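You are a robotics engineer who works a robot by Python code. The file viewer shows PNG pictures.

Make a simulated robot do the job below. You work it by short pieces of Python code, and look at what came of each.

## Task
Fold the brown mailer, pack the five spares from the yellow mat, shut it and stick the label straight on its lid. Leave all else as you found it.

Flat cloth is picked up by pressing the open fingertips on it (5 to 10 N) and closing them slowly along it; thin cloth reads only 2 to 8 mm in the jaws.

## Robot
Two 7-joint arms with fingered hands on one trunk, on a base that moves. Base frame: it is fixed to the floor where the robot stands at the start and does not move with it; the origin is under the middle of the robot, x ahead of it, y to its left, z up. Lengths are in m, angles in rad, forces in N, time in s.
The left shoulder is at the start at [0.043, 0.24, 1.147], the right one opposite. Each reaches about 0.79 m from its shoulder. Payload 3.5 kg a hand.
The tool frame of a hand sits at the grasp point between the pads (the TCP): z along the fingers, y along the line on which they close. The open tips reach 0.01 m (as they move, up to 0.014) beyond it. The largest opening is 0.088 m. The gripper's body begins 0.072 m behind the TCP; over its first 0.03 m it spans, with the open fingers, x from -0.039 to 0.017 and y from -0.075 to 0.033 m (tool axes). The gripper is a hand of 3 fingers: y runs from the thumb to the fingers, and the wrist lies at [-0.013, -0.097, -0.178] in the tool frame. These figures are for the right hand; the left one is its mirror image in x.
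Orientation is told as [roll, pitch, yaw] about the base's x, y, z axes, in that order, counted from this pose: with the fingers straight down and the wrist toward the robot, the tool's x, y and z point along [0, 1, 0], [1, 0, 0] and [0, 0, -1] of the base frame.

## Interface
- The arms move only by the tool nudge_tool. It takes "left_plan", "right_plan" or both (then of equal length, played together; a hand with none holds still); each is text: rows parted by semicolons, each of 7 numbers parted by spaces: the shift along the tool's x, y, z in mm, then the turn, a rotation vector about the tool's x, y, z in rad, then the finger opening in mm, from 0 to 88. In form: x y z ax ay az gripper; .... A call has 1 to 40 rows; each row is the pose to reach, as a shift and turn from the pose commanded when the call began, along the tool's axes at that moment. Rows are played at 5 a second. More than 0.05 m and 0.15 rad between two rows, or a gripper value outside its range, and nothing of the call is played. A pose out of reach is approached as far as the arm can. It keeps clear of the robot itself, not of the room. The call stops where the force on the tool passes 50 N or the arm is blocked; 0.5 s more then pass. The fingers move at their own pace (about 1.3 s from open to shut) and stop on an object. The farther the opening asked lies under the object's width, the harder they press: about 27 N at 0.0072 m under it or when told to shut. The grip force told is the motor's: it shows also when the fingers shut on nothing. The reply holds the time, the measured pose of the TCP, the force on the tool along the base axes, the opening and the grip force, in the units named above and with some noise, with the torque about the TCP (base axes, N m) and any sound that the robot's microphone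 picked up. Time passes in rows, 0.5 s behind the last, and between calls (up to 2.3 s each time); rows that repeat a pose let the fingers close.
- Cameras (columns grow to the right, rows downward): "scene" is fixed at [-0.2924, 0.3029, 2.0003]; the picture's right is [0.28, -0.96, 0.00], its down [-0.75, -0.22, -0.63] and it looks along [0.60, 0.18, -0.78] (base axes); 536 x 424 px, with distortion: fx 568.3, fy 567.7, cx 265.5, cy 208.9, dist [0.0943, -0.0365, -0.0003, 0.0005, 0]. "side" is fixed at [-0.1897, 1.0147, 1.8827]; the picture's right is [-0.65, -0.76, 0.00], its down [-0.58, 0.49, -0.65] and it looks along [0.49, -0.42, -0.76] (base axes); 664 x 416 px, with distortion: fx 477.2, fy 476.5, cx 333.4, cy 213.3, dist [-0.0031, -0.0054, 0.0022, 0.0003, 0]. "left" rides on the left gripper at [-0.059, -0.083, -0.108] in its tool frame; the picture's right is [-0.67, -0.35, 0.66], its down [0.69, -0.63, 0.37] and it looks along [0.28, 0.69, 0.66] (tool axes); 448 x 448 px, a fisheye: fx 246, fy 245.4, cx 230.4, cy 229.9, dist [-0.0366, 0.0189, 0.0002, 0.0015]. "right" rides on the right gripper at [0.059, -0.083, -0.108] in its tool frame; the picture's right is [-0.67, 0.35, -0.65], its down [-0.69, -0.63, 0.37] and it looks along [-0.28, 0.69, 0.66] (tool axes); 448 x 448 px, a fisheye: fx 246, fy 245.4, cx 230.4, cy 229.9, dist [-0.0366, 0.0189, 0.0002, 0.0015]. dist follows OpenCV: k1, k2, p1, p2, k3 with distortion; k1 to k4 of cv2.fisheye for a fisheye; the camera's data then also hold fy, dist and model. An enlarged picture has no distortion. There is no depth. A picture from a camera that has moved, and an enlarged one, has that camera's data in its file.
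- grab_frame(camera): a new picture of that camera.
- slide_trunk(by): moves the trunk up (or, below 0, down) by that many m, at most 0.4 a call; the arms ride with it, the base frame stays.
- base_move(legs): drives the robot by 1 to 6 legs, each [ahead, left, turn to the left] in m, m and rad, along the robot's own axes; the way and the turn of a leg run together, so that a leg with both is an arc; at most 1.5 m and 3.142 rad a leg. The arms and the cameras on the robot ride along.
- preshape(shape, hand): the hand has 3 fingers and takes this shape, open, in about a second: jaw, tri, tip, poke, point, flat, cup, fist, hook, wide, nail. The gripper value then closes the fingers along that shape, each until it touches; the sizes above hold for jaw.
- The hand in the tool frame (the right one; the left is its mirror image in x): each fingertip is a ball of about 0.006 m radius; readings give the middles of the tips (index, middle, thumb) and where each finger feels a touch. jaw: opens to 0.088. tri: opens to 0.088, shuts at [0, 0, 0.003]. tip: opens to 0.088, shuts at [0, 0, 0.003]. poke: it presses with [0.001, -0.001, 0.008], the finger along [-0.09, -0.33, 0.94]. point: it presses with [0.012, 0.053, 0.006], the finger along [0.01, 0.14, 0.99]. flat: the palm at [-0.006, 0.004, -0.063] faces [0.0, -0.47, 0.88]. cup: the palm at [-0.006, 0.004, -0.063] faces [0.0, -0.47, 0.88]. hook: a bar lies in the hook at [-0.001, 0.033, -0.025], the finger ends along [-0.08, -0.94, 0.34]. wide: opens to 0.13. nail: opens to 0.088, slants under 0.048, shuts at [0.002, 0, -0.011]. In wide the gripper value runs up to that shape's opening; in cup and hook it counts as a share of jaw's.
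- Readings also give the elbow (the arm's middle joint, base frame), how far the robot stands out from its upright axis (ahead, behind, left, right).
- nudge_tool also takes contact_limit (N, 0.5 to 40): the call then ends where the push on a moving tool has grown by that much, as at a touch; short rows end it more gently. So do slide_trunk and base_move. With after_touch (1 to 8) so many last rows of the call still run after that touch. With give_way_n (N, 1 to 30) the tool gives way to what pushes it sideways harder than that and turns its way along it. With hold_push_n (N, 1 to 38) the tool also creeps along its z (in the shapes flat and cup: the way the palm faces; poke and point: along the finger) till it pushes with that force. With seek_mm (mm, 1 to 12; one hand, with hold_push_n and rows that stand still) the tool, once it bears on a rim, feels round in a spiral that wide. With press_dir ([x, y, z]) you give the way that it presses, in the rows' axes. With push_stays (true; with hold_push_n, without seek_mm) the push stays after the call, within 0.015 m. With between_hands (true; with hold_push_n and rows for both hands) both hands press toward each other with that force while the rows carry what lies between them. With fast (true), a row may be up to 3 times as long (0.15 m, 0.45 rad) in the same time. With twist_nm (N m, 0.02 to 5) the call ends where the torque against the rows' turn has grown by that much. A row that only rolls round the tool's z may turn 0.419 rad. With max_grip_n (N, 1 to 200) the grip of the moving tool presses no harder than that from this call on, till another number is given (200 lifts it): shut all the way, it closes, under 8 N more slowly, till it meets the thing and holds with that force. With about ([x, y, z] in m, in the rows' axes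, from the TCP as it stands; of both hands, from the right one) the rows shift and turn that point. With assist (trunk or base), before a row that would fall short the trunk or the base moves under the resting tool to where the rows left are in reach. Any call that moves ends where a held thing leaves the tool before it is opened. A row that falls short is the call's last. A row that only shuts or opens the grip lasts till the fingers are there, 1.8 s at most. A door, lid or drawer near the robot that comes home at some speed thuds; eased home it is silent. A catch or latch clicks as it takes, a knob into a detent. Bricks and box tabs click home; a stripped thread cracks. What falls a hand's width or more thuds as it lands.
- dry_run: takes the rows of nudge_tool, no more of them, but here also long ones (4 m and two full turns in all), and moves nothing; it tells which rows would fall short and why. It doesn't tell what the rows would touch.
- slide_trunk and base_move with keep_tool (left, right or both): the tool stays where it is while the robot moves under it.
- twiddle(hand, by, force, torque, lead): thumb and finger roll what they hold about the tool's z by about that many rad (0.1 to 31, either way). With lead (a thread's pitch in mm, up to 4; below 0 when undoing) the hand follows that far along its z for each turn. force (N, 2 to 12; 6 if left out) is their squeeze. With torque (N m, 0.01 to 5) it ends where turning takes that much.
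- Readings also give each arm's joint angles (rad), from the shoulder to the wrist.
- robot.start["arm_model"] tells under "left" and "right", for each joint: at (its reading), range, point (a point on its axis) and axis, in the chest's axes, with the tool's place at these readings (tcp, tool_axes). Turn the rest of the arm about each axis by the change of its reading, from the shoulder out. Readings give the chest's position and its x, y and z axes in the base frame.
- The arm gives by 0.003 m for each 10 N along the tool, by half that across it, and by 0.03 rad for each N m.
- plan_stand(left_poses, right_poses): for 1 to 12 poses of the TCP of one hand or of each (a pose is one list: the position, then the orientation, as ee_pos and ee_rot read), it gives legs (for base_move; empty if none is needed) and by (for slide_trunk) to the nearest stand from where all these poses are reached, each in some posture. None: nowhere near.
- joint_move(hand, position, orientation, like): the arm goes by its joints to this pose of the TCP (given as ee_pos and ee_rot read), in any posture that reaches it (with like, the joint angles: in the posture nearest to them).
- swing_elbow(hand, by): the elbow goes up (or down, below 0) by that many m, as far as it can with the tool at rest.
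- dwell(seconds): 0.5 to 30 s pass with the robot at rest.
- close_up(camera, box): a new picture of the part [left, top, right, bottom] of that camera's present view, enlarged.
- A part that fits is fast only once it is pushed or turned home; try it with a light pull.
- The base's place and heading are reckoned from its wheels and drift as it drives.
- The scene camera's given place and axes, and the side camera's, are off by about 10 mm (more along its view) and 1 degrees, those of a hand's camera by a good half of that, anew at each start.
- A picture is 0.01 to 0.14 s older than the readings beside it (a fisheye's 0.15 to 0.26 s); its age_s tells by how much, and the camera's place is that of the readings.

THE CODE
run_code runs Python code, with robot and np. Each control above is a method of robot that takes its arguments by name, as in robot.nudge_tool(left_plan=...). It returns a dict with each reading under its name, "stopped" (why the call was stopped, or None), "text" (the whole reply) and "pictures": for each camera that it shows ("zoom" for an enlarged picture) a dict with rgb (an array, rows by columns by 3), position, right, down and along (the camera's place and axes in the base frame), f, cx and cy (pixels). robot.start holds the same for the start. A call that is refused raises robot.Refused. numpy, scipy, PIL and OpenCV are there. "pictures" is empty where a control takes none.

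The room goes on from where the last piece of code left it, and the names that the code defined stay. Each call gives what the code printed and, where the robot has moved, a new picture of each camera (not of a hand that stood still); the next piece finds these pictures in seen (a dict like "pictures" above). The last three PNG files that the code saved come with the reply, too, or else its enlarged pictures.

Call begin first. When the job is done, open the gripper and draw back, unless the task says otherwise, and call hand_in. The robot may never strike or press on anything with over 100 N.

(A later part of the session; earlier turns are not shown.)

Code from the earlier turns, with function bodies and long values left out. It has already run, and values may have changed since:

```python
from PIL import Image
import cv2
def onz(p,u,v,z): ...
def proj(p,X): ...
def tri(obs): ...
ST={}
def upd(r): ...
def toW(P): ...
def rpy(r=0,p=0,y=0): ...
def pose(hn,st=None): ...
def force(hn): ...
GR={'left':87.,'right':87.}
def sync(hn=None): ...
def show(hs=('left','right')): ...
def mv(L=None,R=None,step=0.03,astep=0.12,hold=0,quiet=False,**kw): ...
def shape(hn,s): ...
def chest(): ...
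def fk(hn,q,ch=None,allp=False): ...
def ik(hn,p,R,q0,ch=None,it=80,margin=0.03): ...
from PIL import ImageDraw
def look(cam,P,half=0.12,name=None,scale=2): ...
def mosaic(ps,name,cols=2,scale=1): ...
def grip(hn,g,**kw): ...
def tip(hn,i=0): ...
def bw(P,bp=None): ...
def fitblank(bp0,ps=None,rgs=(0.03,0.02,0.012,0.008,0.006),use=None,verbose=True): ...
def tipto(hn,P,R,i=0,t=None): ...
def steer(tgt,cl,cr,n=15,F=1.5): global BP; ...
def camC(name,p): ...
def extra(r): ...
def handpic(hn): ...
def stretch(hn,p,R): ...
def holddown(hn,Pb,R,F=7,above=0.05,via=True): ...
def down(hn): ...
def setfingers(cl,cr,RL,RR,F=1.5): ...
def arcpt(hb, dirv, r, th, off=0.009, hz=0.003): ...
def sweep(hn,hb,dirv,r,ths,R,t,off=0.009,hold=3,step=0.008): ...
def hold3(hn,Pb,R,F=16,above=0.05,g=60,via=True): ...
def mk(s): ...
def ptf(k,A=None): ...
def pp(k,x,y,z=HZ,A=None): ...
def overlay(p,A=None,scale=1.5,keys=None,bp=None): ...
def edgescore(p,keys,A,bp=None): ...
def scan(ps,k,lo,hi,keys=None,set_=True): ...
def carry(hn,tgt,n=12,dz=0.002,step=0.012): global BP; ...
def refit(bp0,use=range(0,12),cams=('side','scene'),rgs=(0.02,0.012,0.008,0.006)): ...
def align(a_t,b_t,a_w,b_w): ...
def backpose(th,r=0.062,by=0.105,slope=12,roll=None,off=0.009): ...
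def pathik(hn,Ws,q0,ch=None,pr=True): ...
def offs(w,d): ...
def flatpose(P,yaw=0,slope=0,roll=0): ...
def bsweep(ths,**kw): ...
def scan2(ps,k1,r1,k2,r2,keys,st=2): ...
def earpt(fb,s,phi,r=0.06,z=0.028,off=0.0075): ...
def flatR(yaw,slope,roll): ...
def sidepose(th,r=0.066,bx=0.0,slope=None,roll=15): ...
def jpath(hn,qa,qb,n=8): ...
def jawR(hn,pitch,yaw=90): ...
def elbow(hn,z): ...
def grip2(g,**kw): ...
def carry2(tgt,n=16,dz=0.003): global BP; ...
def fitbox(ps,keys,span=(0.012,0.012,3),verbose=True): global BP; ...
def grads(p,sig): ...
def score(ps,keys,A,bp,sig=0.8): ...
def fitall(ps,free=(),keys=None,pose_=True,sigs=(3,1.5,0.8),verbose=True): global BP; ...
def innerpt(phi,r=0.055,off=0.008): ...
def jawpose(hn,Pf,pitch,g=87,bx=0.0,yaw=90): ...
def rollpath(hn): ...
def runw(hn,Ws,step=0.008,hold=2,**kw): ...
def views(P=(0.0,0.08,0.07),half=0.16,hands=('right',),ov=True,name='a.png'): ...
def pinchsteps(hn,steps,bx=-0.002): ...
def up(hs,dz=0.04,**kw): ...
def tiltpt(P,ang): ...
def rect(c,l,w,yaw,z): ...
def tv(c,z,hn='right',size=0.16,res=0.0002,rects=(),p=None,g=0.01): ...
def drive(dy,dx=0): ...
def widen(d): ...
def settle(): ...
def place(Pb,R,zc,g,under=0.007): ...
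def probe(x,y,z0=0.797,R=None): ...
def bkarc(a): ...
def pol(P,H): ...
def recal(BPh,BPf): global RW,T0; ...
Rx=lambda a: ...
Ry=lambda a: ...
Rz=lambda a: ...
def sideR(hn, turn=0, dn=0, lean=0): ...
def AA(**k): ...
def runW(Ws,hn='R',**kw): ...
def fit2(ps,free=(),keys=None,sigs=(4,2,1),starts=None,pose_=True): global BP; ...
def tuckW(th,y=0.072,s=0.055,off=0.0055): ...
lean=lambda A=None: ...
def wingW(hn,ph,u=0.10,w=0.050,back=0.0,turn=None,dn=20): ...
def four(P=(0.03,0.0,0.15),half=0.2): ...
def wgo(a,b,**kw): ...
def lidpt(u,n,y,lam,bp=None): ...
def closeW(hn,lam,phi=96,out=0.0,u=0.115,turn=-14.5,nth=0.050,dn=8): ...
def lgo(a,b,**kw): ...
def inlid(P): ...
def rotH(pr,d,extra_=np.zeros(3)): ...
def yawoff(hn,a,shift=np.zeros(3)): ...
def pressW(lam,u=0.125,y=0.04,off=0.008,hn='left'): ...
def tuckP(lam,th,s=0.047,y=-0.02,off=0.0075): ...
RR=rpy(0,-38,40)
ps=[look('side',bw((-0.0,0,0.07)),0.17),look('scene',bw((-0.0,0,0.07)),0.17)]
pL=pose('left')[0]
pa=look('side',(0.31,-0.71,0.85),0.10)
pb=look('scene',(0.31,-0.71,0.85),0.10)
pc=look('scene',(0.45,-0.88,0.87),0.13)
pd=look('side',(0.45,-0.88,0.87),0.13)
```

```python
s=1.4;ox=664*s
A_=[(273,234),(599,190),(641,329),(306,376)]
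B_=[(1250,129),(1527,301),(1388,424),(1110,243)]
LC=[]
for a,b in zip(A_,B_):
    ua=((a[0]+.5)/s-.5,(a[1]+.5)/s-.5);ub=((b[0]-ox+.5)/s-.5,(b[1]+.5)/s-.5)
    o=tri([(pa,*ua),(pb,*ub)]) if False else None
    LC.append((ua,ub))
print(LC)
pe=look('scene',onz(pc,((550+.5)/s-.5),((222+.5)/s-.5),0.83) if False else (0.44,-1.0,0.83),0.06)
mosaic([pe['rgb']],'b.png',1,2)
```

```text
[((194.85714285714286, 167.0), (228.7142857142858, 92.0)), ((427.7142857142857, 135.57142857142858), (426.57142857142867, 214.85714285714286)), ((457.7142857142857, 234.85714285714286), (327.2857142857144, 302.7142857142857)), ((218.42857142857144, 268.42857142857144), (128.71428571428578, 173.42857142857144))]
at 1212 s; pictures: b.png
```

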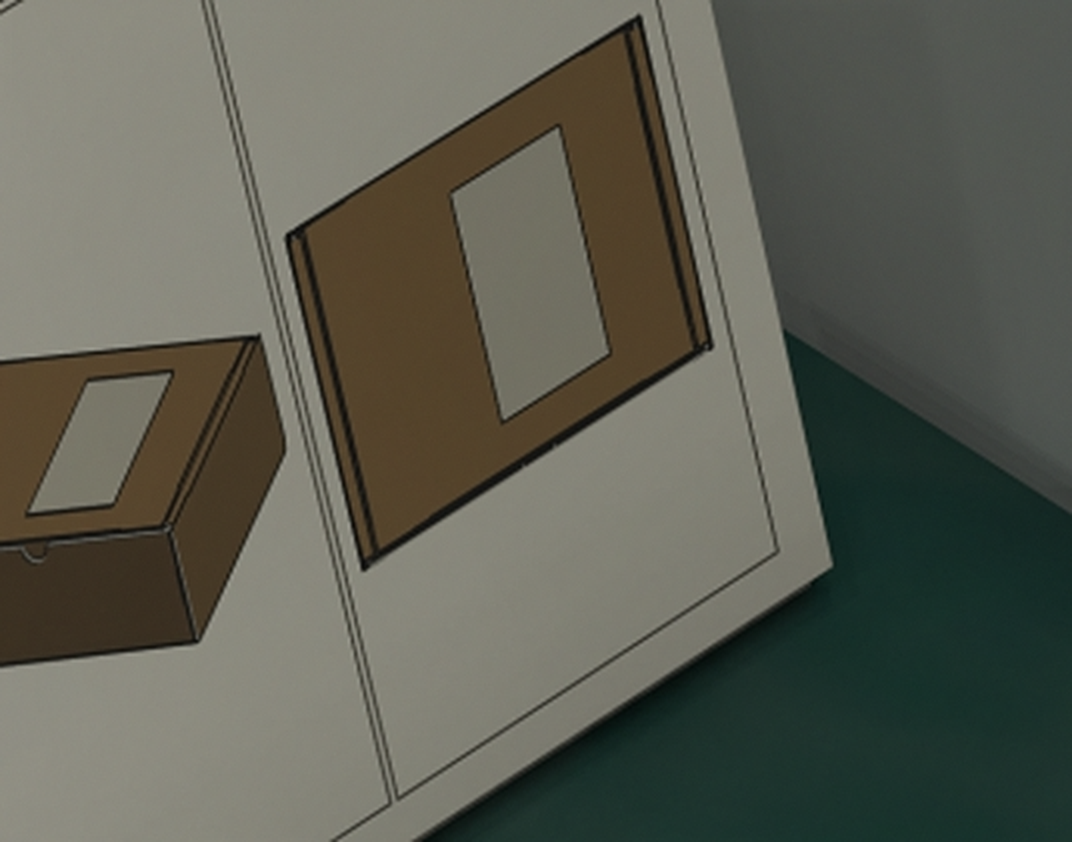

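```python
src=np.array([(286,236),(641,15),(713,348),(363,571)],np.float32)
dst=np.array([(84,122),(84,-122),(-84,-122),(-84,122)],np.float32)
Hm=cv2.getPerspectiveTransform(src,dst)
lab=cv2.perspectiveTransform(np.array([[(451,193),(559,125),(611,353),(502,423)]],np.float32),Hm)[0]
print(lab.round(1),lab.mean(0))
LP=[]
for ua,ub in LC:
    X,e=tri([(pa,*ua),(pb,*ub)]);LP.append(X);print(X.round(4),e)
LP=np.array(LP)
print([np.linalg.norm(LP[i]-LP[(i+1)%4]).round(4) for i in range(4)])
d=(LP[0]+LP[3]-LP[1]-LP[2])/2;print(np.degrees(np.arctan2(d[1],d[0])),d)
# peel bar, dispenser
for nm,a,b in [('bar L front',(576,354),(1305,402)),('bar L back',(554,358),(1287,391)),('bar R front',(525,181),(1488,247)),('disp top FL',(556,385),(1262,405)),('disp top BL',(237,428),(1008,240)),('disp top BR',(190,214),(1222,68)),('disp top FR',(498,174),(1476,222)),('bottom FL',(563,546),(1230,550))]:
    ua=((a[0]+.5)/s-.5,(a[1]+.5)/s-.5);ub=((b[0]-ox+.5)/s-.5,(b[1]+.5)/s-.5)
    X,e=tri([(pa,*ua),(pb,*ub)]);print(nm,X.round(4),e)
```

```text
[[ 57.9  17.5]
 [ 58.1 -57.2]
 [-57.2 -58.3]
 [-57.6  17.8]] [  0.2975 -20.0577]
[ 0.3746 -0.7483  0.8541] [0.0004, 0.0004]
[ 0.2611 -0.7594  0.8543] [0.0005, 0.0005]
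[ 0.2533 -0.6837  0.8542] [0.0004, 0.0004]
[ 0.3668 -0.6726  0.8543] [0.0005, 0.0005]
[np.float64(0.1141), np.float64(0.0761), np.float64(0.114), np.float64(0.0761)]
5.602633566015929 [ 0.1135  0.0111 -0.    ]
bar L front [ 0.2761 -0.669   0.8569] [0.0005, 0.0005]
bar L back [ 0.2835 -0.6687  0.8561] [0.0005, 0.0005]
bar R front [ 0.2863 -0.7691  0.8531] [0.0007, 0.0007]
disp top FL [ 0.2843 -0.6577  0.855 ] [0.0005, 0.0005]
disp top BL [ 0.3904 -0.6487  0.8537] [0.0002, 0.0002]
disp top BR [ 0.4028 -0.7647  0.8521] [0.0002, 0.0002]
disp top FR [ 0.2955 -0.7731  0.8543] [0.0012, 0.0012]
bottom FL [ 0.2846 -0.6593  0.7811] [0.0005, 0.0005]
at 1212 s; pictures: none, as the robot has not moved
```

```python
am=robot.start['arm_model']['right']
for k in ST:
    if 'leant' in k or 'carried' in k or 'still pressing' in k or k=='heard': print(k,'=>',ST[k])
print(am['range'])
print(ST['right_joint angles'],ST['left_joint angles'],chest(),ST['robot x, y, heading'],ST['stands out'])
def flipR(tilt=0,yaw=5.6,ay=0):
    return Rz(yaw)@Ry(tilt)@Rz(ay)@rpy(0,-90,0)@Rz(180)
print(flipR().round(3), flipR(20).round(3))
cp,cR=chest()
o=ik('right',np.array([0.117,-0.265,0.89]),flipR(20,3),np.array([0.4,0.8,-0.3,1.9,1.6,-1.3,-2.0]))
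print(o)
import dis
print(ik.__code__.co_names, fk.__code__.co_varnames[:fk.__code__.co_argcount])
```

```text
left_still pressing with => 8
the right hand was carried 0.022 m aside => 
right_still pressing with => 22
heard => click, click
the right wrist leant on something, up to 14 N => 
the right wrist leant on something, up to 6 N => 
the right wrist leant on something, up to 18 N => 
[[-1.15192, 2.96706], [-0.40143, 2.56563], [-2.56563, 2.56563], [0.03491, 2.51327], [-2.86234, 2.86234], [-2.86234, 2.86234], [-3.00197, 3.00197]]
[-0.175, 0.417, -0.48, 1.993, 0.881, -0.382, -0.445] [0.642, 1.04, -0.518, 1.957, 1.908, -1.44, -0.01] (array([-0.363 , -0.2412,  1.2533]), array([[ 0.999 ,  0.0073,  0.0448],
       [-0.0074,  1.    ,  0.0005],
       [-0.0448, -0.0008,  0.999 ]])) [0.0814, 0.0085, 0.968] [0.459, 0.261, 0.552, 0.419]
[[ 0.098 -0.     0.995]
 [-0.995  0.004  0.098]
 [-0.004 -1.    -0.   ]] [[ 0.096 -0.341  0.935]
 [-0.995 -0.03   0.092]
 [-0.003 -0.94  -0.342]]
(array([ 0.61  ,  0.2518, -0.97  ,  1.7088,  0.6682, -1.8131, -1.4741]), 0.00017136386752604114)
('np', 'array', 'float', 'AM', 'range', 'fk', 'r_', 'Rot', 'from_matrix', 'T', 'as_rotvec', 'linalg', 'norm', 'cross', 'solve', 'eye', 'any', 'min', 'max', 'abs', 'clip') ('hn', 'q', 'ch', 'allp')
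at 1212 s; pictures: none, as the robot has not moved
```

```python
LY=5.6
LF=(LP[1]+LP[2])/2; ex=Rz(LY)@np.array([1.,0,0]); ey=Rz(LY)@np.array([0,1.,0])
Pg=LF+0.009*ex
print(Pg)
for dx,dy in((0,-0.2),(0,-0.3),(0.03,-0.25)):
  ch=(cp+[dx,dy,0],cR)
  for q0 in([0.6,0.25,-0.97,1.7,0.67,-1.8,-1.47],[0.6,0.6,-0.3,1.5,1.6,-1.3,-2.3],[0.6,0.3,0,1.5,0,-0.5,2.5],[0.6,0.3,0,1.5,0,-0.5,-2.5]):
    q,e=ik('right',Pg,flipR(0),np.array(q0),ch)
    q2,e2=ik('right',np.array([0.117,-0.265,0.89]),flipR(20,3),q,ch)
    print(dx,dy,q.round(2),round(e,4),fk('right',q,ch,True)[2][3].round(2),'|',q2.round(2),round(e2,4),fk('right',q2,ch,True)[2][3].round(2))
print(ST["right joints allow a turn about the tool's z of"])
```

```text
[ 0.2662 -0.7207  0.8542]
0 -0.2 [ 0.64  0.74 -0.98  1.27  0.25 -0.58 -1.86] 0.0 [-0.14 -0.85  1.07] | [ 0.93 -0.37 -0.99  0.86  0.49 -1.57 -1.43] 0.0001 [-0.13 -0.52  1.08]
0 -0.2 [ 0.41  0.43 -0.35  1.26  0.43 -0.67 -2.63] 0.0 [-0.19 -0.79  1.  ] | [ 0.92 -0.37 -0.99  0.86  0.49 -1.57 -1.44] 0.0002 [-0.13 -0.52  1.08]
0 -0.2 [ 0.41 -0.05  0.35  1.26  0.46 -0.82  2.87] 0.0 [-0.19 -0.67  0.98] | [ 0.09 -0.37 -0.32  1.41  0.41 -0.85  2.97] 0.1895 [-0.29 -0.57  0.98]
0 -0.2 [ 0.41  0.44 -0.37  1.26  0.43 -0.66 -2.61] 0.0 [-0.19 -0.79  1.  ] | [ 0.92 -0.37 -0.99  0.86  0.49 -1.57 -1.44] 0.0001 [-0.13 -0.52  1.08]
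0 -0.3 [ 0.7   0.55 -1.03  1.26  0.19 -0.79 -1.7 ] 0.0001 [-0.12 -0.9   1.05] | [ 1.45 -0.37 -1.68  0.69  1.22 -1.2  -1.18] 0.0656 [-0.09 -0.59  1.17]
0 -0.3 [ 0.47  0.28 -0.47  1.25  0.17 -0.78 -2.33] 0.0 [-0.17 -0.84  1.  ] | [ 1.45 -0.37 -1.68  0.69  1.23 -1.2  -1.18] 0.0663 [-0.09 -0.59  1.17]
0 -0.3 [ 0.44 -0.28  0.37  1.25  0.13 -0.74  2.95] 0.0 [-0.2  -0.7   0.99] | [ 1.29 -0.37 -2.26  0.45  2.83  0.13  2.97] 0.1891 [-0.1  -0.61  1.12]
0 -0.3 [ 0.42  0.17 -0.3   1.25  0.16 -0.77 -2.53] 0.0 [-0.18 -0.81  0.99] | [ 1.45 -0.37 -1.68  0.69  1.23 -1.2  -1.18] 0.0661 [-0.09 -0.59  1.17]
0.03 -0.25 [ 0.6   0.7  -1.    1.43  0.18 -0.77 -1.71] 0.0001 [-0.12 -0.89  1.06] | [ 1.33 -0.37 -1.57  0.81  1.1  -1.4  -1.11] 0.017 [-0.07 -0.55  1.14]
0.03 -0.25 [ 0.33  0.38 -0.41  1.41  0.26 -0.78 -2.43] 0.0001 [-0.18 -0.83  0.99] | [ 1.33 -0.37 -1.57  0.81  1.1  -1.4  -1.11] 0.017 [-0.07 -0.55  1.14]
0.03 -0.25 [ 0.31 -0.2   0.33  1.41  0.32 -0.84  2.9 ] 0.0 [-0.19 -0.68  0.97] | [ 0.04 -0.37 -0.48  1.24  0.21 -0.45  2.97] 0.209 [-0.27 -0.61  0.98]
0.03 -0.25 [ 0.31  0.3  -0.32  1.41  0.28 -0.79 -2.56] 0.0 [-0.19 -0.81  0.98] | [ 1.33 -0.37 -1.57  0.81  1.1  -1.4  -1.11] 0.017 [-0.07 -0.55  1.14]
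[0.524, -2.618]
at 1212 s; pictures: none, as the robot has not moved
```

```python
r=mv(R=[(np.array([0.0,-0.37,0.93]),RR),(np.array([0.04,-0.48,1.0]),rpy(0,-38,20))])
shape('right','jaw')
qa=np.array(ST['right_joint angles'])
Pm=np.array([0.14,-0.532,0.96])
qb,e=ik('right',Pm,flipR(0),np.array([0.4,0.6,-0.75,1.7,0.3,-0.6,-2.1]))
print(qa,qb.round(2),e);jpath('right',qa,qb)
```

```text
right p [ 0.0409 -0.4805  0.9993] rpy [  0.2 -38.2  19.6] F [-0.5  0.7  0.3] w 0.0802 gf 0.1 point
[-0.274  0.419  0.019  2.37   0.848 -0.806  0.047] [ 0.2   0.95 -0.55  2.07  0.47 -1.05 -1.95] 4.362945441837497e-06
0.00 tcp [ 0.039 -0.48   1.001] tip [ 0.093 -0.461  1.066] wrist [-0.132 -0.556  1.08 ] elbow [-0.398 -0.606  0.984]
0.14 tcp [ 0.052 -0.479  0.984] tip [ 0.096 -0.428  1.038] wrist [-0.114 -0.547  1.077] elbow [-0.376 -0.626  0.989]
0.29 tcp [ 0.066 -0.482  0.971] tip [ 0.096 -0.408  1.005] wrist [-0.098 -0.538  1.074] elbow [-0.354 -0.644  0.997]
0.43 tcp [ 0.081 -0.488  0.962] tip [ 0.095 -0.403  0.967] wrist [-0.084 -0.532  1.071] elbow [-0.333 -0.662  1.007]
0.57 tcp [ 0.097 -0.497  0.958] tip [ 0.097 -0.415  0.931] wrist [-0.072 -0.528  1.067] elbow [-0.312 -0.678  1.02 ]
0.71 tcp [ 0.112 -0.507  0.958] tip [ 0.102 -0.443  0.901] wrist [-0.06  -0.528  1.064] elbow [-0.293 -0.693  1.035]
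0.86 tcp [ 0.127 -0.518  0.959] tip [ 0.111 -0.484  0.881] wrist [-0.049 -0.531  1.06 ] elbow [-0.276 -0.707  1.053]
1.00 tcp [ 0.14  -0.532  0.96 ] tip [ 0.125 -0.533  0.875] wrist [-0.038 -0.537  1.057] elbow [-0.26  -0.719  1.072]
at 1216 s; pictures: scene, right, side
```

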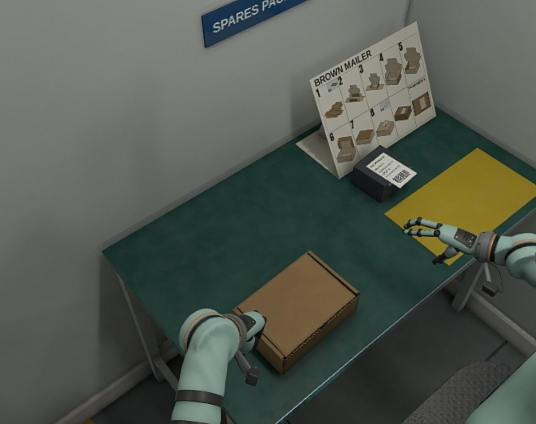

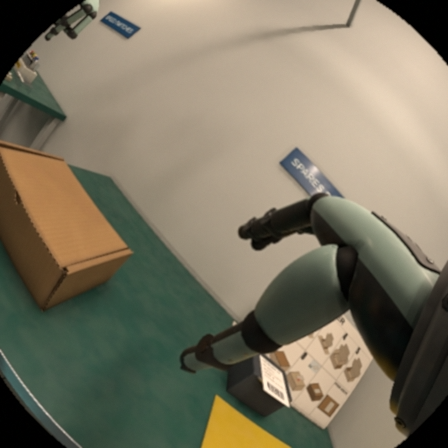

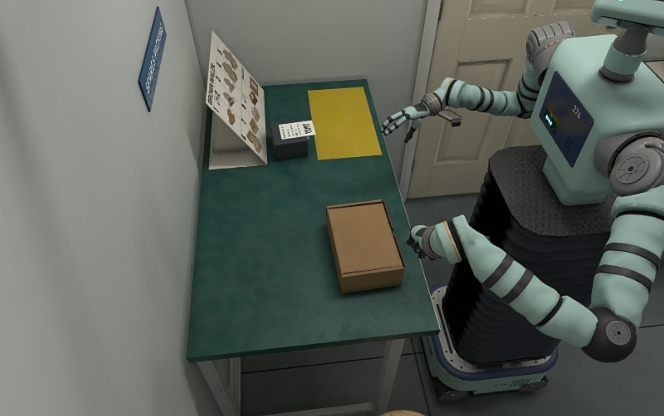

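```python
wp=[fk('right',qa+(qb-qa)*t)[:2] for t in np.linspace(0,1,9)[1:]]
grip('right',24)
r=mv(R=[(p,R,24) for p,R in wp[:-1]]+[(Pm,flipR(0),24)],contact_limit=None) if False else mv(R=[(p,R,24) for p,R in wp[:-1]]+[(Pm,flipR(0),24)])
print(ST['right_joint angles'],ST['right_fingertips'],ST['stands out'])
drive(-0.2)
show(); print(chest()[0],ST['right_joint angles'])
```

```text
right p [ 0.1398 -0.5334  0.9619] rpy [-141.3   89.6   44.3] F [-0.2 -0.5  0.5] w 0.0249 gf 0.0 jaw
[0.422, 1.178, -0.887, 2.096, 0.36, -0.998, -1.585] [[0.0049, 0.0184, 0.0024], [-0.0087, 0.0183, 0.0035], [0.0002, -0.0176, 0.002]] [0.503, 0.26, 0.551, 0.573]
left p [ 0.0774 -0.2472  1.02  ] rpy [ -0.2   0.4 -70.1] F [-0.2 -0.1 -0.9] w 0.0 gf 0.1 poke
right p [ 0.1372 -0.7299  0.9611] rpy [-121.2   89.6   64.2] F [-0.2  0.1 -0.1] w 0.0249 gf 0.1 jaw
[-0.3664 -0.44    1.2533] [0.422, 1.178, -0.887, 2.096, 0.361, -0.997, -1.585]
at 1228 s; pictures: scene, right, left, side
```

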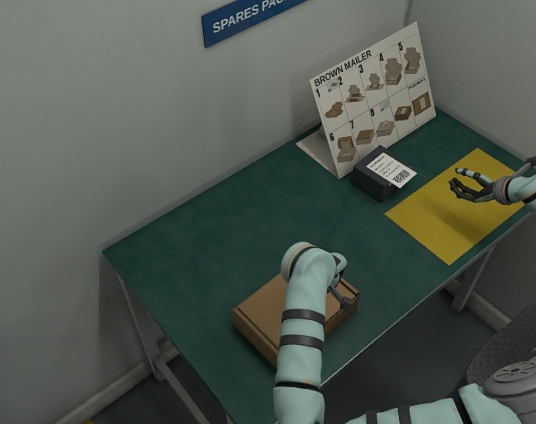

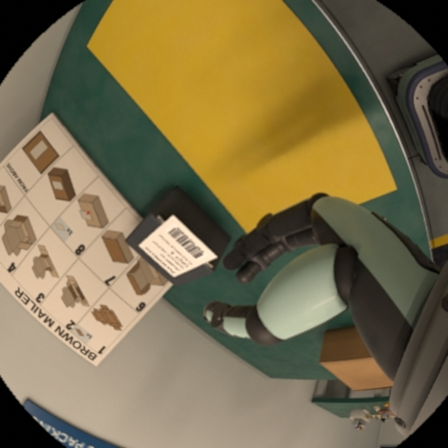

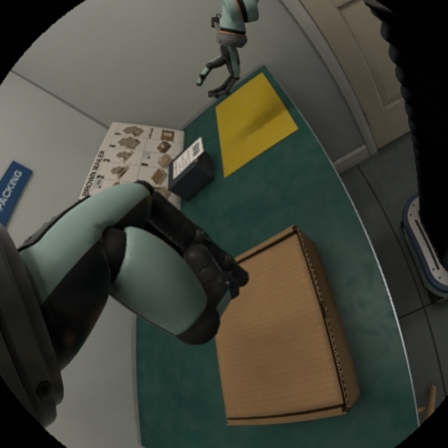

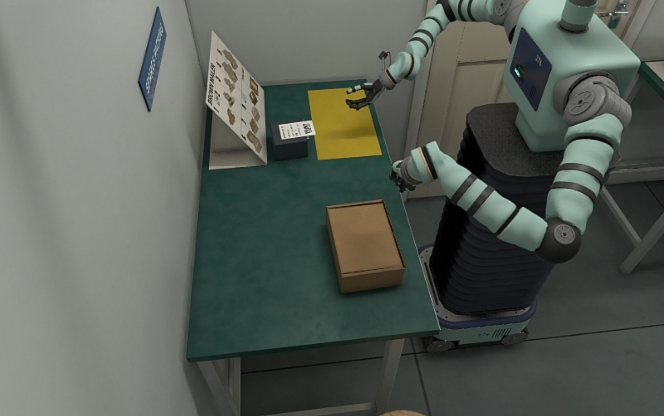

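```python
RG=flipR(0)
r=mv(R=[(Pg-0.06*ex+[0,0,0.03],RG,24),(Pg-0.045*ex+[0,0,0.0],RG,24)],step=0.015,hold=1,contact_limit=6)
settle()
print(ST['right_joint angles'],toW(ST['right_elbow']))
ph=handpic('right')
def marks(p,pts,scale=1.0,rad=0.006,lines=()):
    im=Image.fromarray(p['rgb']);im=im.resize((int(im.width*scale),int(im.height*scale)),Image.LANCZOS);d=ImageDraw.Draw(im,'RGBA')
    for P in pts:
        u,v=(proj(p,P)[0]+.5)*scale-.5;r_=rad*p['f']*scale/np.linalg.norm(np.array(P)-p['position']);d.ellipse([u-r_,v-r_,u+r_,v+r_],outline=(0,255,255,255))
    for L_ in lines:
        L_=np.array(list(L_)+[L_[0]]);Q=np.array([L_[i]*(1-s_)+L_[i+1]*s_ for i in range(len(L_)-1) for s_ in np.linspace(0,1,7)])
        d.line([tuple(q) for q in (proj(p,Q)+.5)*scale-.5],fill=(255,0,0,200))
    return np.array(im)
T=[tip('right',i) for i in range(3)]
pa=look('side',(0.25,-0.72,0.85),0.09); pb=look('scene',(0.25,-0.72,0.85),0.09)
mosaic([marks(pa,T,lines=[LP]),marks(pb,T,lines=[LP])],'a.png',2,1.3)
mosaic([marks(ph,T,2,lines=[LP]),tv(np.array([0.30,-0.72]),0.8542,'right',0.18,0.0002,[LP],ph)],'b.png',2,1)
```

```text
right p [ 0.22   -0.7244  0.8529] rpy [  52.9   89.8 -121.4] F [ 0.9 -0.3  1.1] w 0.0249 gf 0.0 jaw
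[0.552, 0.848, -1.007, 1.482, 0.162, -0.663, -1.698] [-0.1716 -0.8765  1.08  ]
at 1235 s; pictures: scene, right, side, a.png, b.png
```

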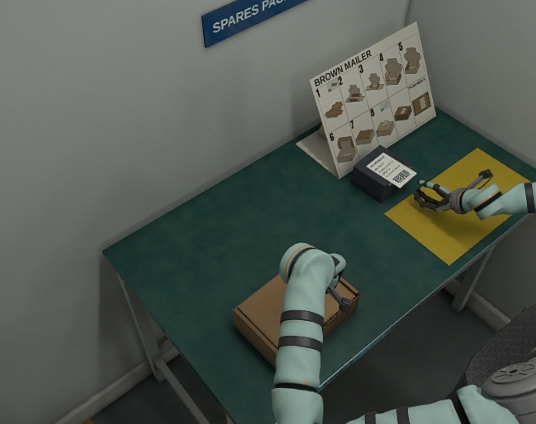

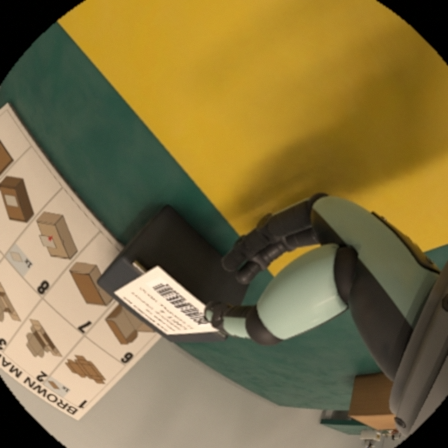

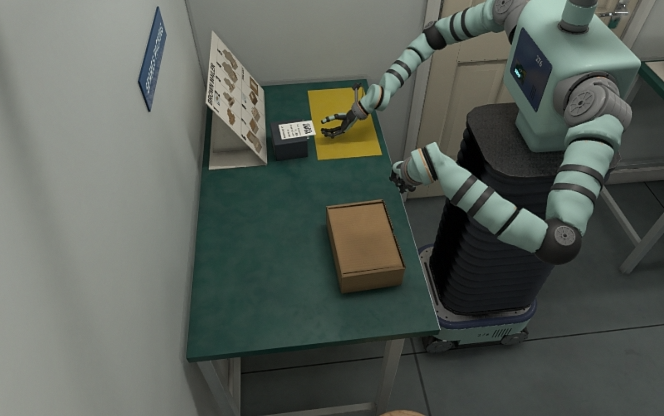

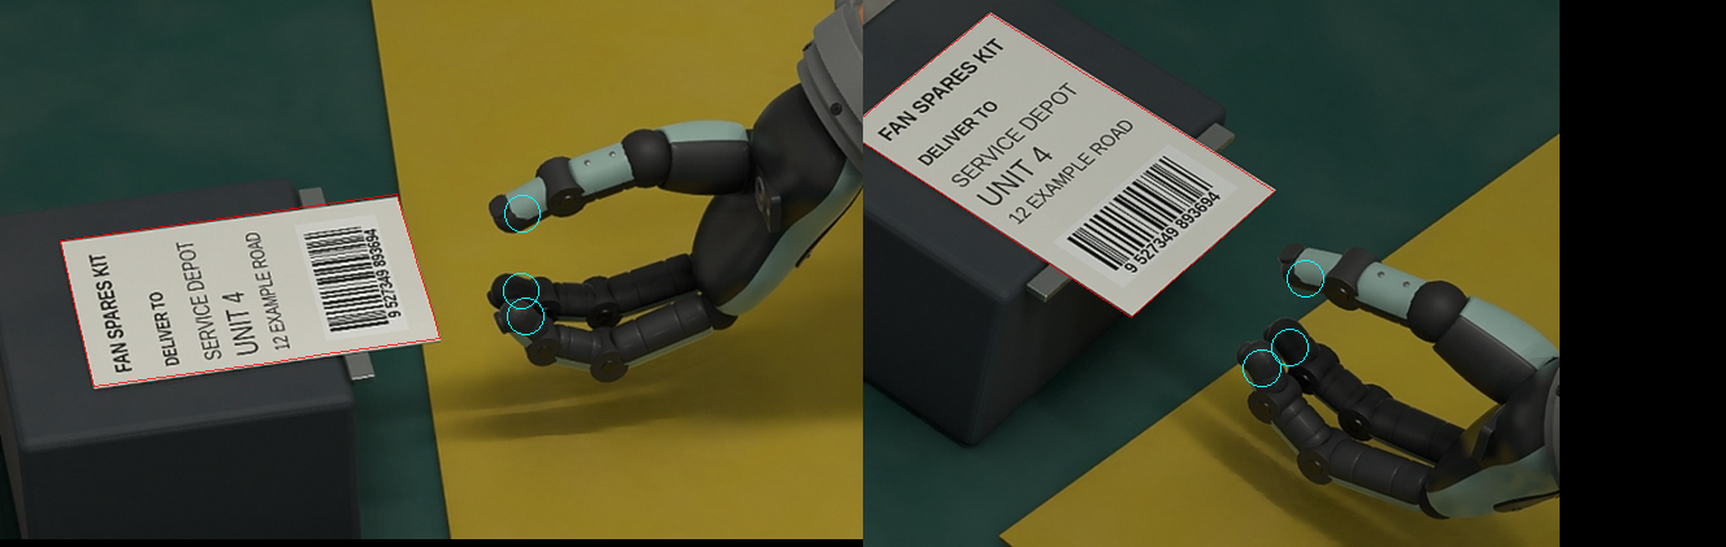

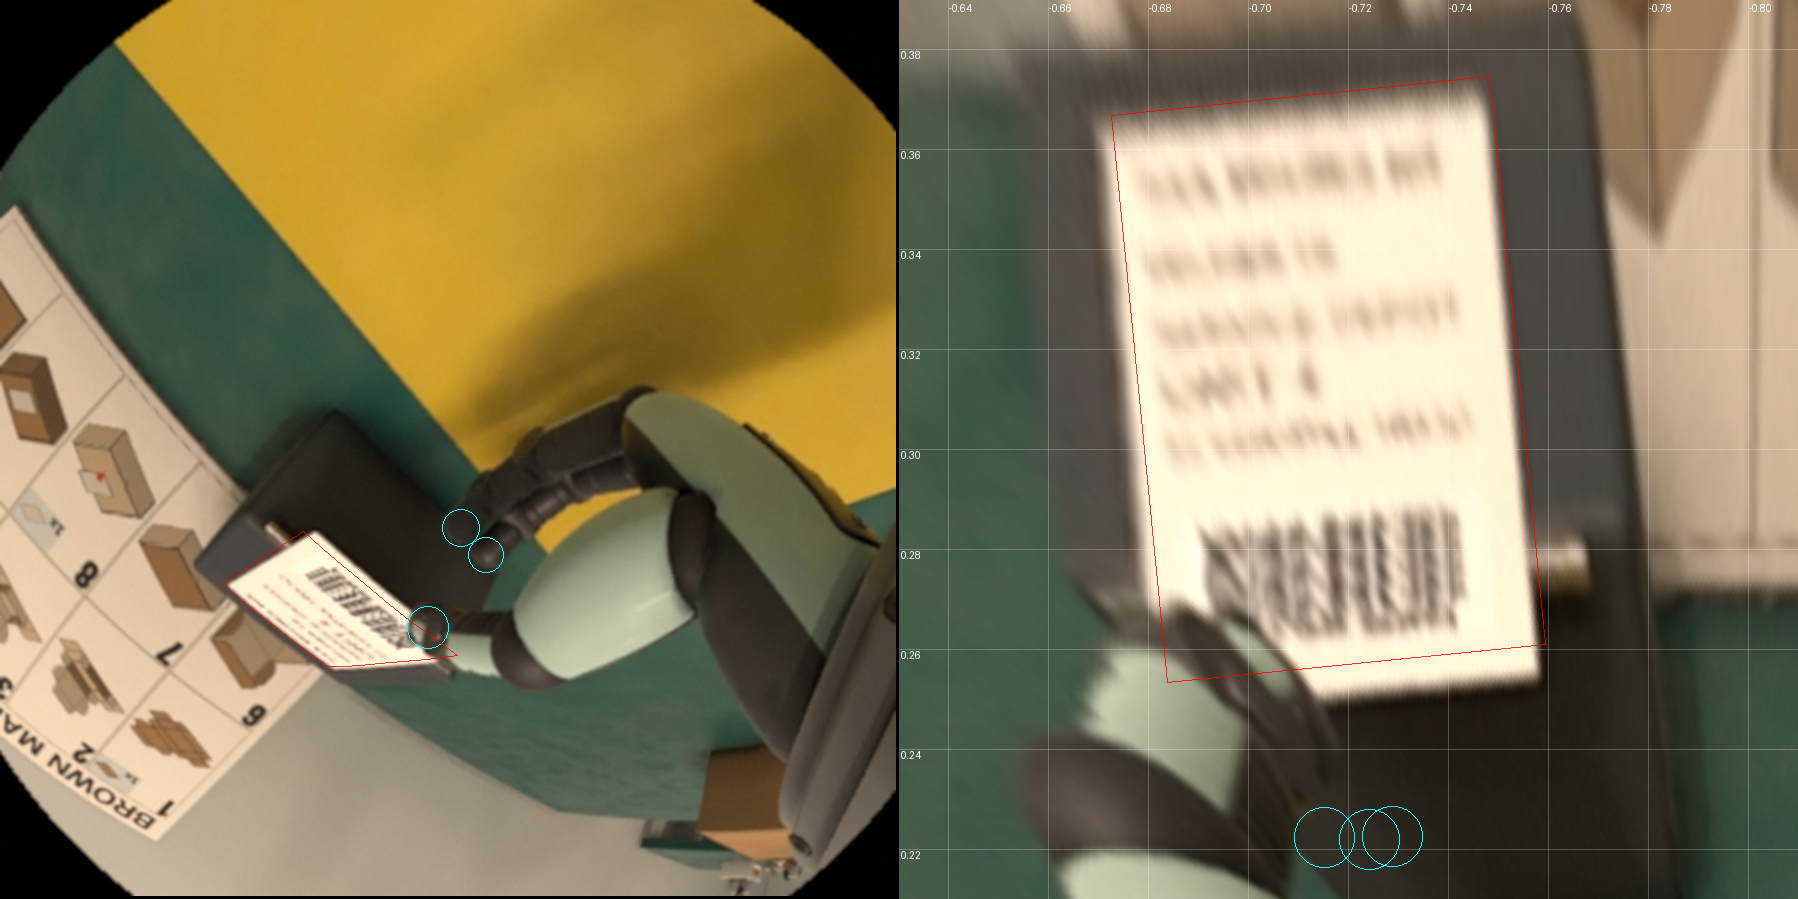

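```python
recal(np.array([0.26-0.004,-0.72+0.001,0]),np.array([0.26,-0.72,0]))
upd(robot.dwell(seconds=0.5)); sync()
print(pose('right')[0])
r=mv(R=[(Pg-0.02*ex,RG,20),(Pg+[0,0,-0.001],RG,20)],step=0.008,hold=2,contact_limit=3)
settle()
T=[tip('right',i) for i in range(3)];print(np.round(T,4),ST['right_fingertips'])
pa=look('side',(0.27,-0.72,0.85),0.06); pb=look('scene',(0.27,-0.72,0.85),0.06); ph=handpic('right')
mosaic([marks(pa,T,lines=[LP]),marks(pb,T,lines=[LP])],'a.png',2,1.3)
mosaic([marks(ph,T,2,lines=[LP]),tv(np.array([0.30,-0.72]),0.8542,'right',0.18,0.0002,[LP],ph)],'b.png',2,1)
```

```text
[ 0.2239 -0.7251  0.853 ]
right p [ 0.2666 -0.7208  0.8543] rpy [-124.3   89.7   61.2] F [ 0.7 -0.1  0.2] w 0.0204 gf 0.0 jaw
[[ 0.2715 -0.7256  0.8374]
 [ 0.2689 -0.7115  0.8382]
 [ 0.2683 -0.7216  0.871 ]] [[0.0052, 0.0169, 0.0044], [-0.009, 0.0162, 0.0032], [0.0007, -0.0167, 0.0017]]
at 1238 s; pictures: scene, right, side, a.png, b.png
```

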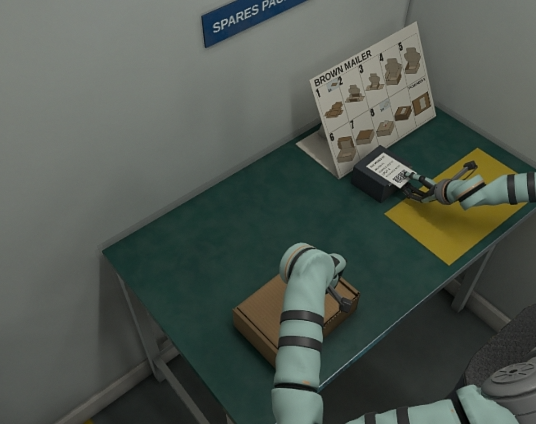

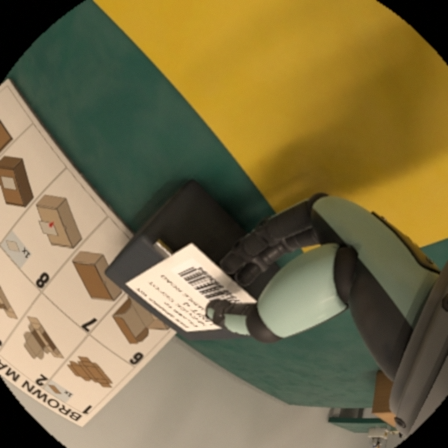

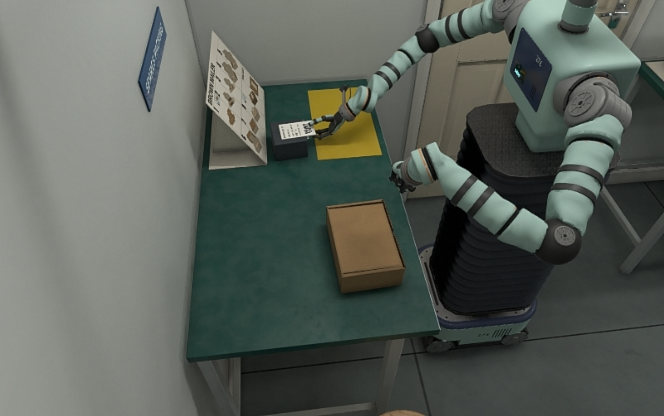

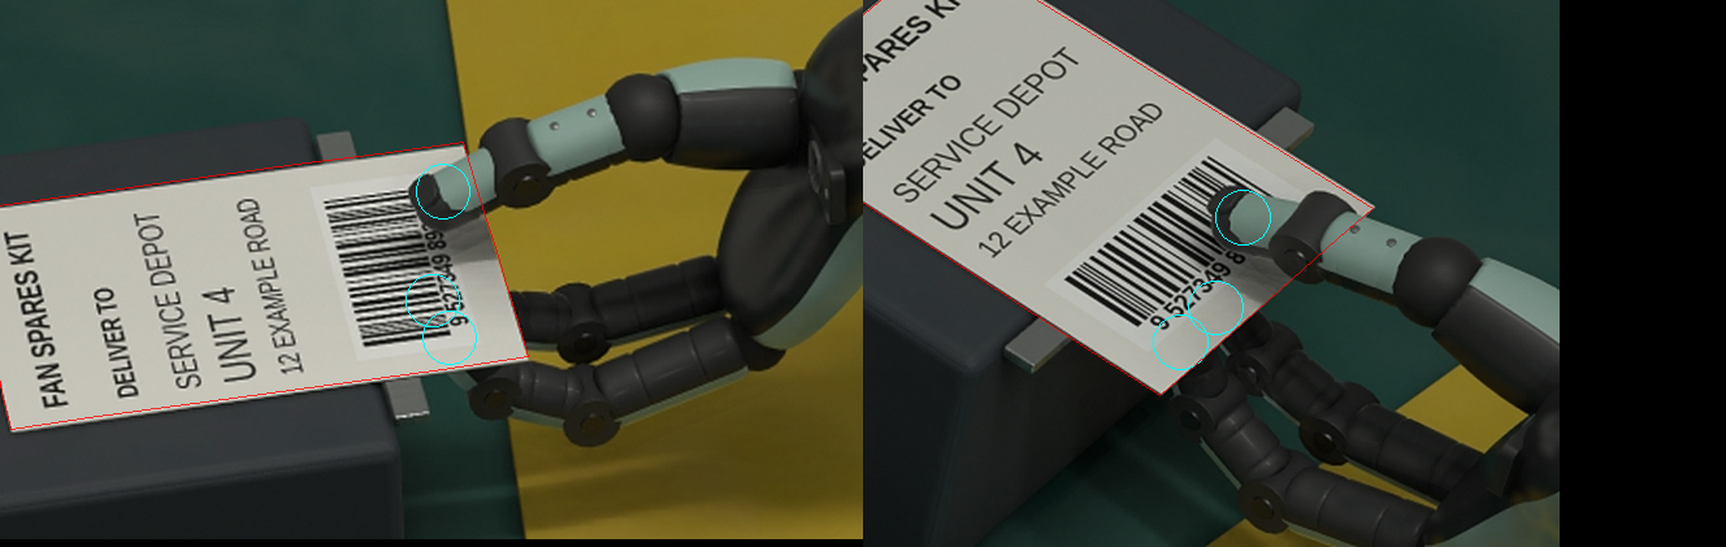

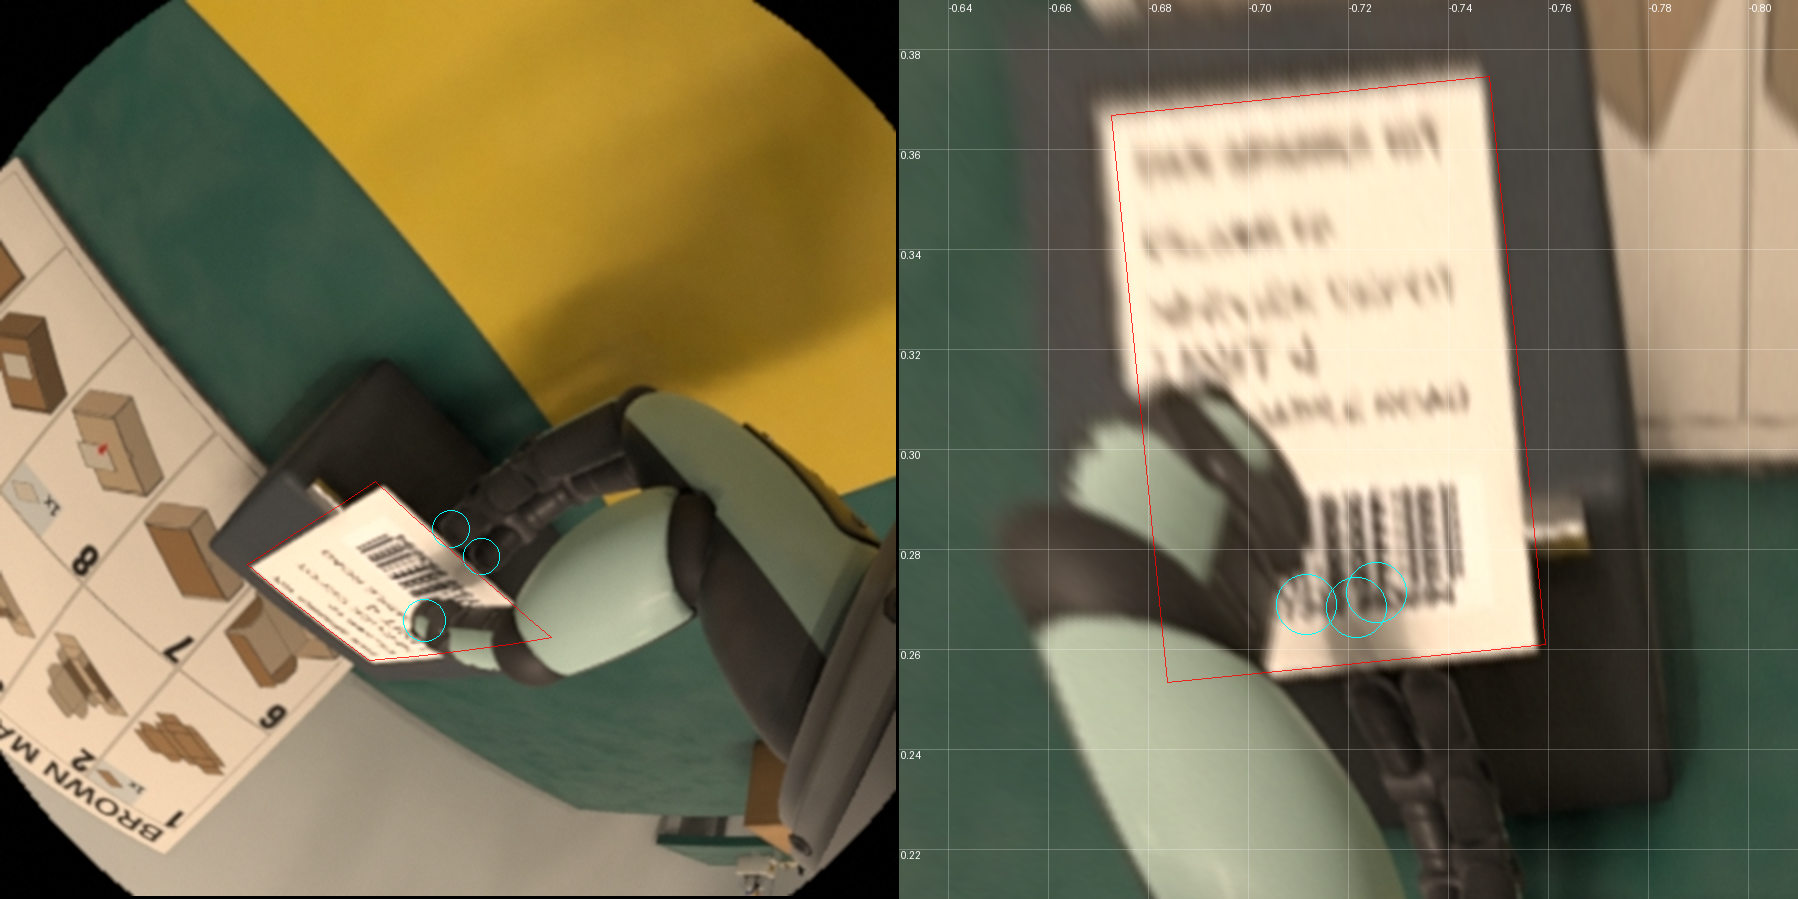

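```python
r=grip('right',8);print(ST['right_gripper_width'],force('right'),[l for l in r['text'].split('\n') if 'touch' in l])
r=grip('right',0,max_grip_n=10);settle()
print(ST['right_gripper_width'],ST['right_grasp_force'],force('right'),ST['right_fingertips'],[l for l in r['text'].split('\n') if 'touch' in l])
T=[tip('right',i) for i in range(3)]
pa=look('side',(0.30,-0.72,0.85),0.075); pb=look('scene',(0.30,-0.72,0.85),0.085)
mosaic([marks(pa,[],lines=[LP]),marks(pb,[],lines=[LP])],'a.png',2,1.3)
```

```text
0.0106 [0.5255 0.1175 2.1   ] ['right_touch: [[0.0044, -0.0003, 0.0017], -, [0.0001, -0.0007, -0.0006]]']
  >> right_touch: [[0.0053, -0.0006, 0.0023], -, [0.001, -0.0014, 0.0012]] | stopped in row 1 (right hand): the held thing left the tool; the commanded pose is now the measured one
0.0032 9.7 [-1.2771  0.095   3.    ] [[0.0057, 0.0037, 0.0015], [-0.0086, 0.0053, 0.0025], [0.0007, -0.0054, 0.002]] ['right_touch: [[0.0053, -0.0006, 0.0023], -, [0.001, -0.0014, 0.0012]]']
at 1240 s; pictures: scene, right, side, a.png
```

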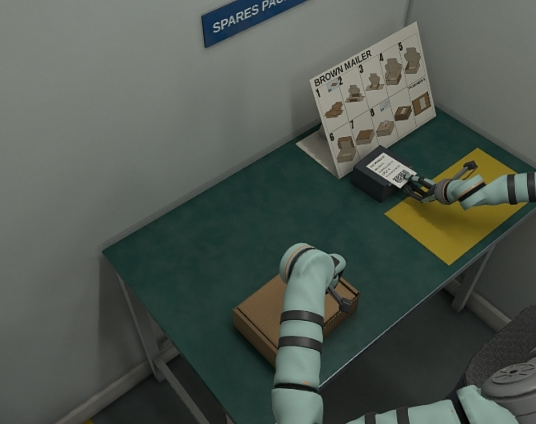

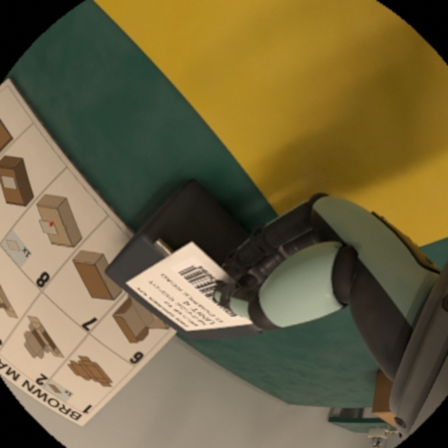

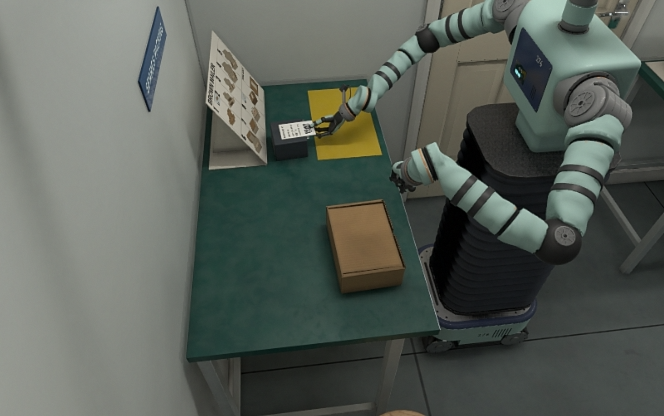

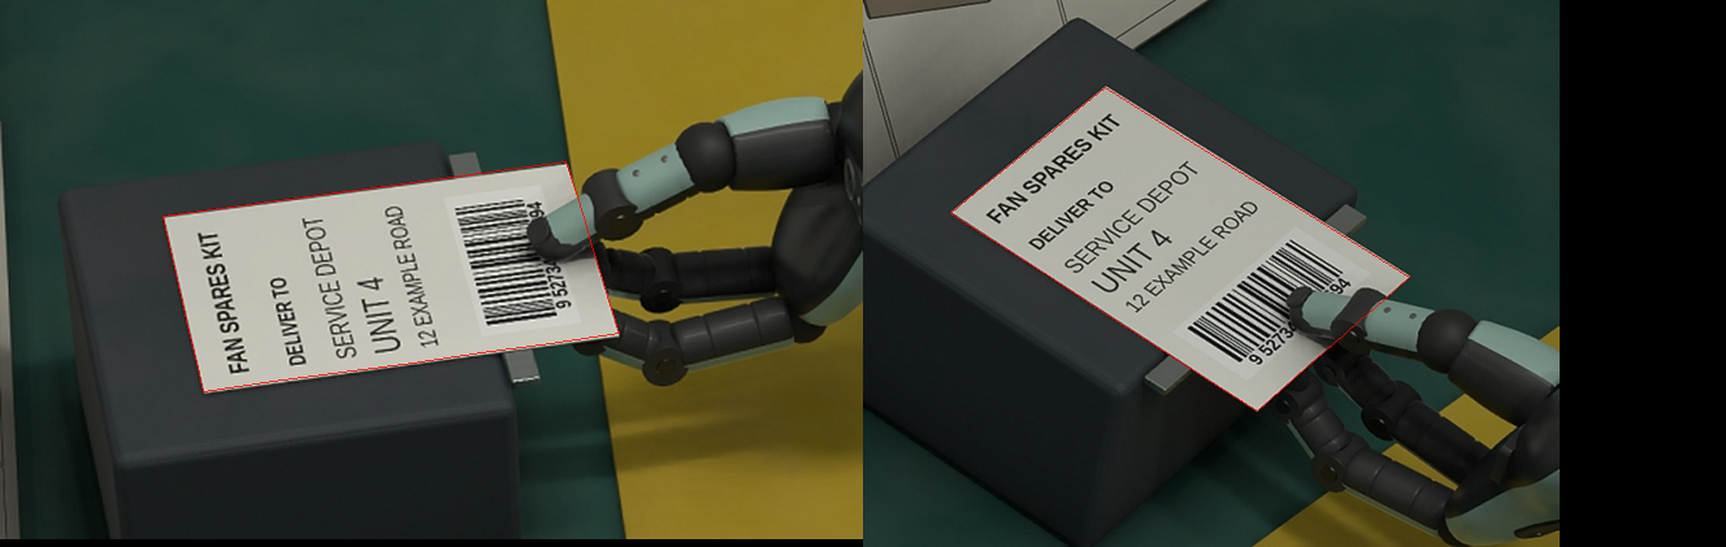

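```python
sync();GR['right']=0
p0=pose('right')[0].copy();R0=pose('right')[1].copy()
def tch(r,hn='right'): return [l for l in r['text'].split('\n') if hn+'_touch' in l]
for k,(b,z) in enumerate([(0,0.001),(0.002,0.001),(0.004,0.0012),(0.008,0.0015)]):
    r=mv(R=[(p0-b*ex+[0,0,z],R0,0)],step=0.002,hold=2,quiet=True,contact_limit=6)
    print(b,(pose('right')[0]-p0).round(4),np.round(force('right'),1),ST['right_gripper_width'],ST['right_grasp_force'],r['stopped'],tch(r))
    if r['stopped'] or np.linalg.norm(force('right'))>6: break
pa=look('side',(0.30,-0.72,0.85),0.075); pb=look('scene',(0.30,-0.72,0.85),0.085)
mosaic([marks(pa,[],lines=[LP]),marks(pb,[],lines=[LP])],'a.png',2,1.3)
```

```text
0 [ 0.0009 -0.0003  0.    ] [-2.5  1.7  1. ] 0.0016 10.5 None ['right_touch: [[0.0064, 0.0006, 0.0028], [-0.0088, -0.0002, 0.0013], [-0.0004, -0.0013, 0.0019]]']
0.002 [-0.0003 -0.0006  0.0002] [3.5 1.1 0.2] 0.0012 9.5 None ['right_touch: [[0.0064, -0.0001, 0.0033], [-0.0093, 0.0003, 0.0023], [0.0009, -0.0013, 0.0027]]']
0.004 [-0.0051 -0.0001  0.    ] [ 0.9  0.4 -0.3] 0.0 9.6 None ['right_touch: [[0.007, -0.0015, 0.0027], [-0.0094, -0.0001, 0.0019], [0.0014, -0.0005, 0.0033]]']
  >> right_touch: [[0.0032, -0.0011, 0.0026], [-0.0096, 0.0018, 0.0018], [0.0003, -0.0016, 0.0037]] | right hand out of reach, approached as far as the arm can: row 24 (row 24: joint 3, 7 at its end (1 is at the shoulder); short by 0.002 m and 0.07 rad)
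left p [ 0.082  -0.2455  1.0189] rpy [ -0.3   0.3 -70. ] F [ 0.4 -0.2  0.3] w 0.0 gf 0.0 poke
right p [ 0.2601 -0.7216  0.8571] rpy [ 12.8   1.2 -11.2] F [-0.8  0.9  0.9] w 0.0 gf 9.8 jaw
Traceback (most recent call last):
  File "code188", line 5, in <module>
    r=mv(R=[(p0-b*ex+[0,0,z],R0,0)],step=0.002,hold=2,quiet=True,contact_limit=6)
RuntimeError: short
at 1248 s; pictures: scene, right, side
```

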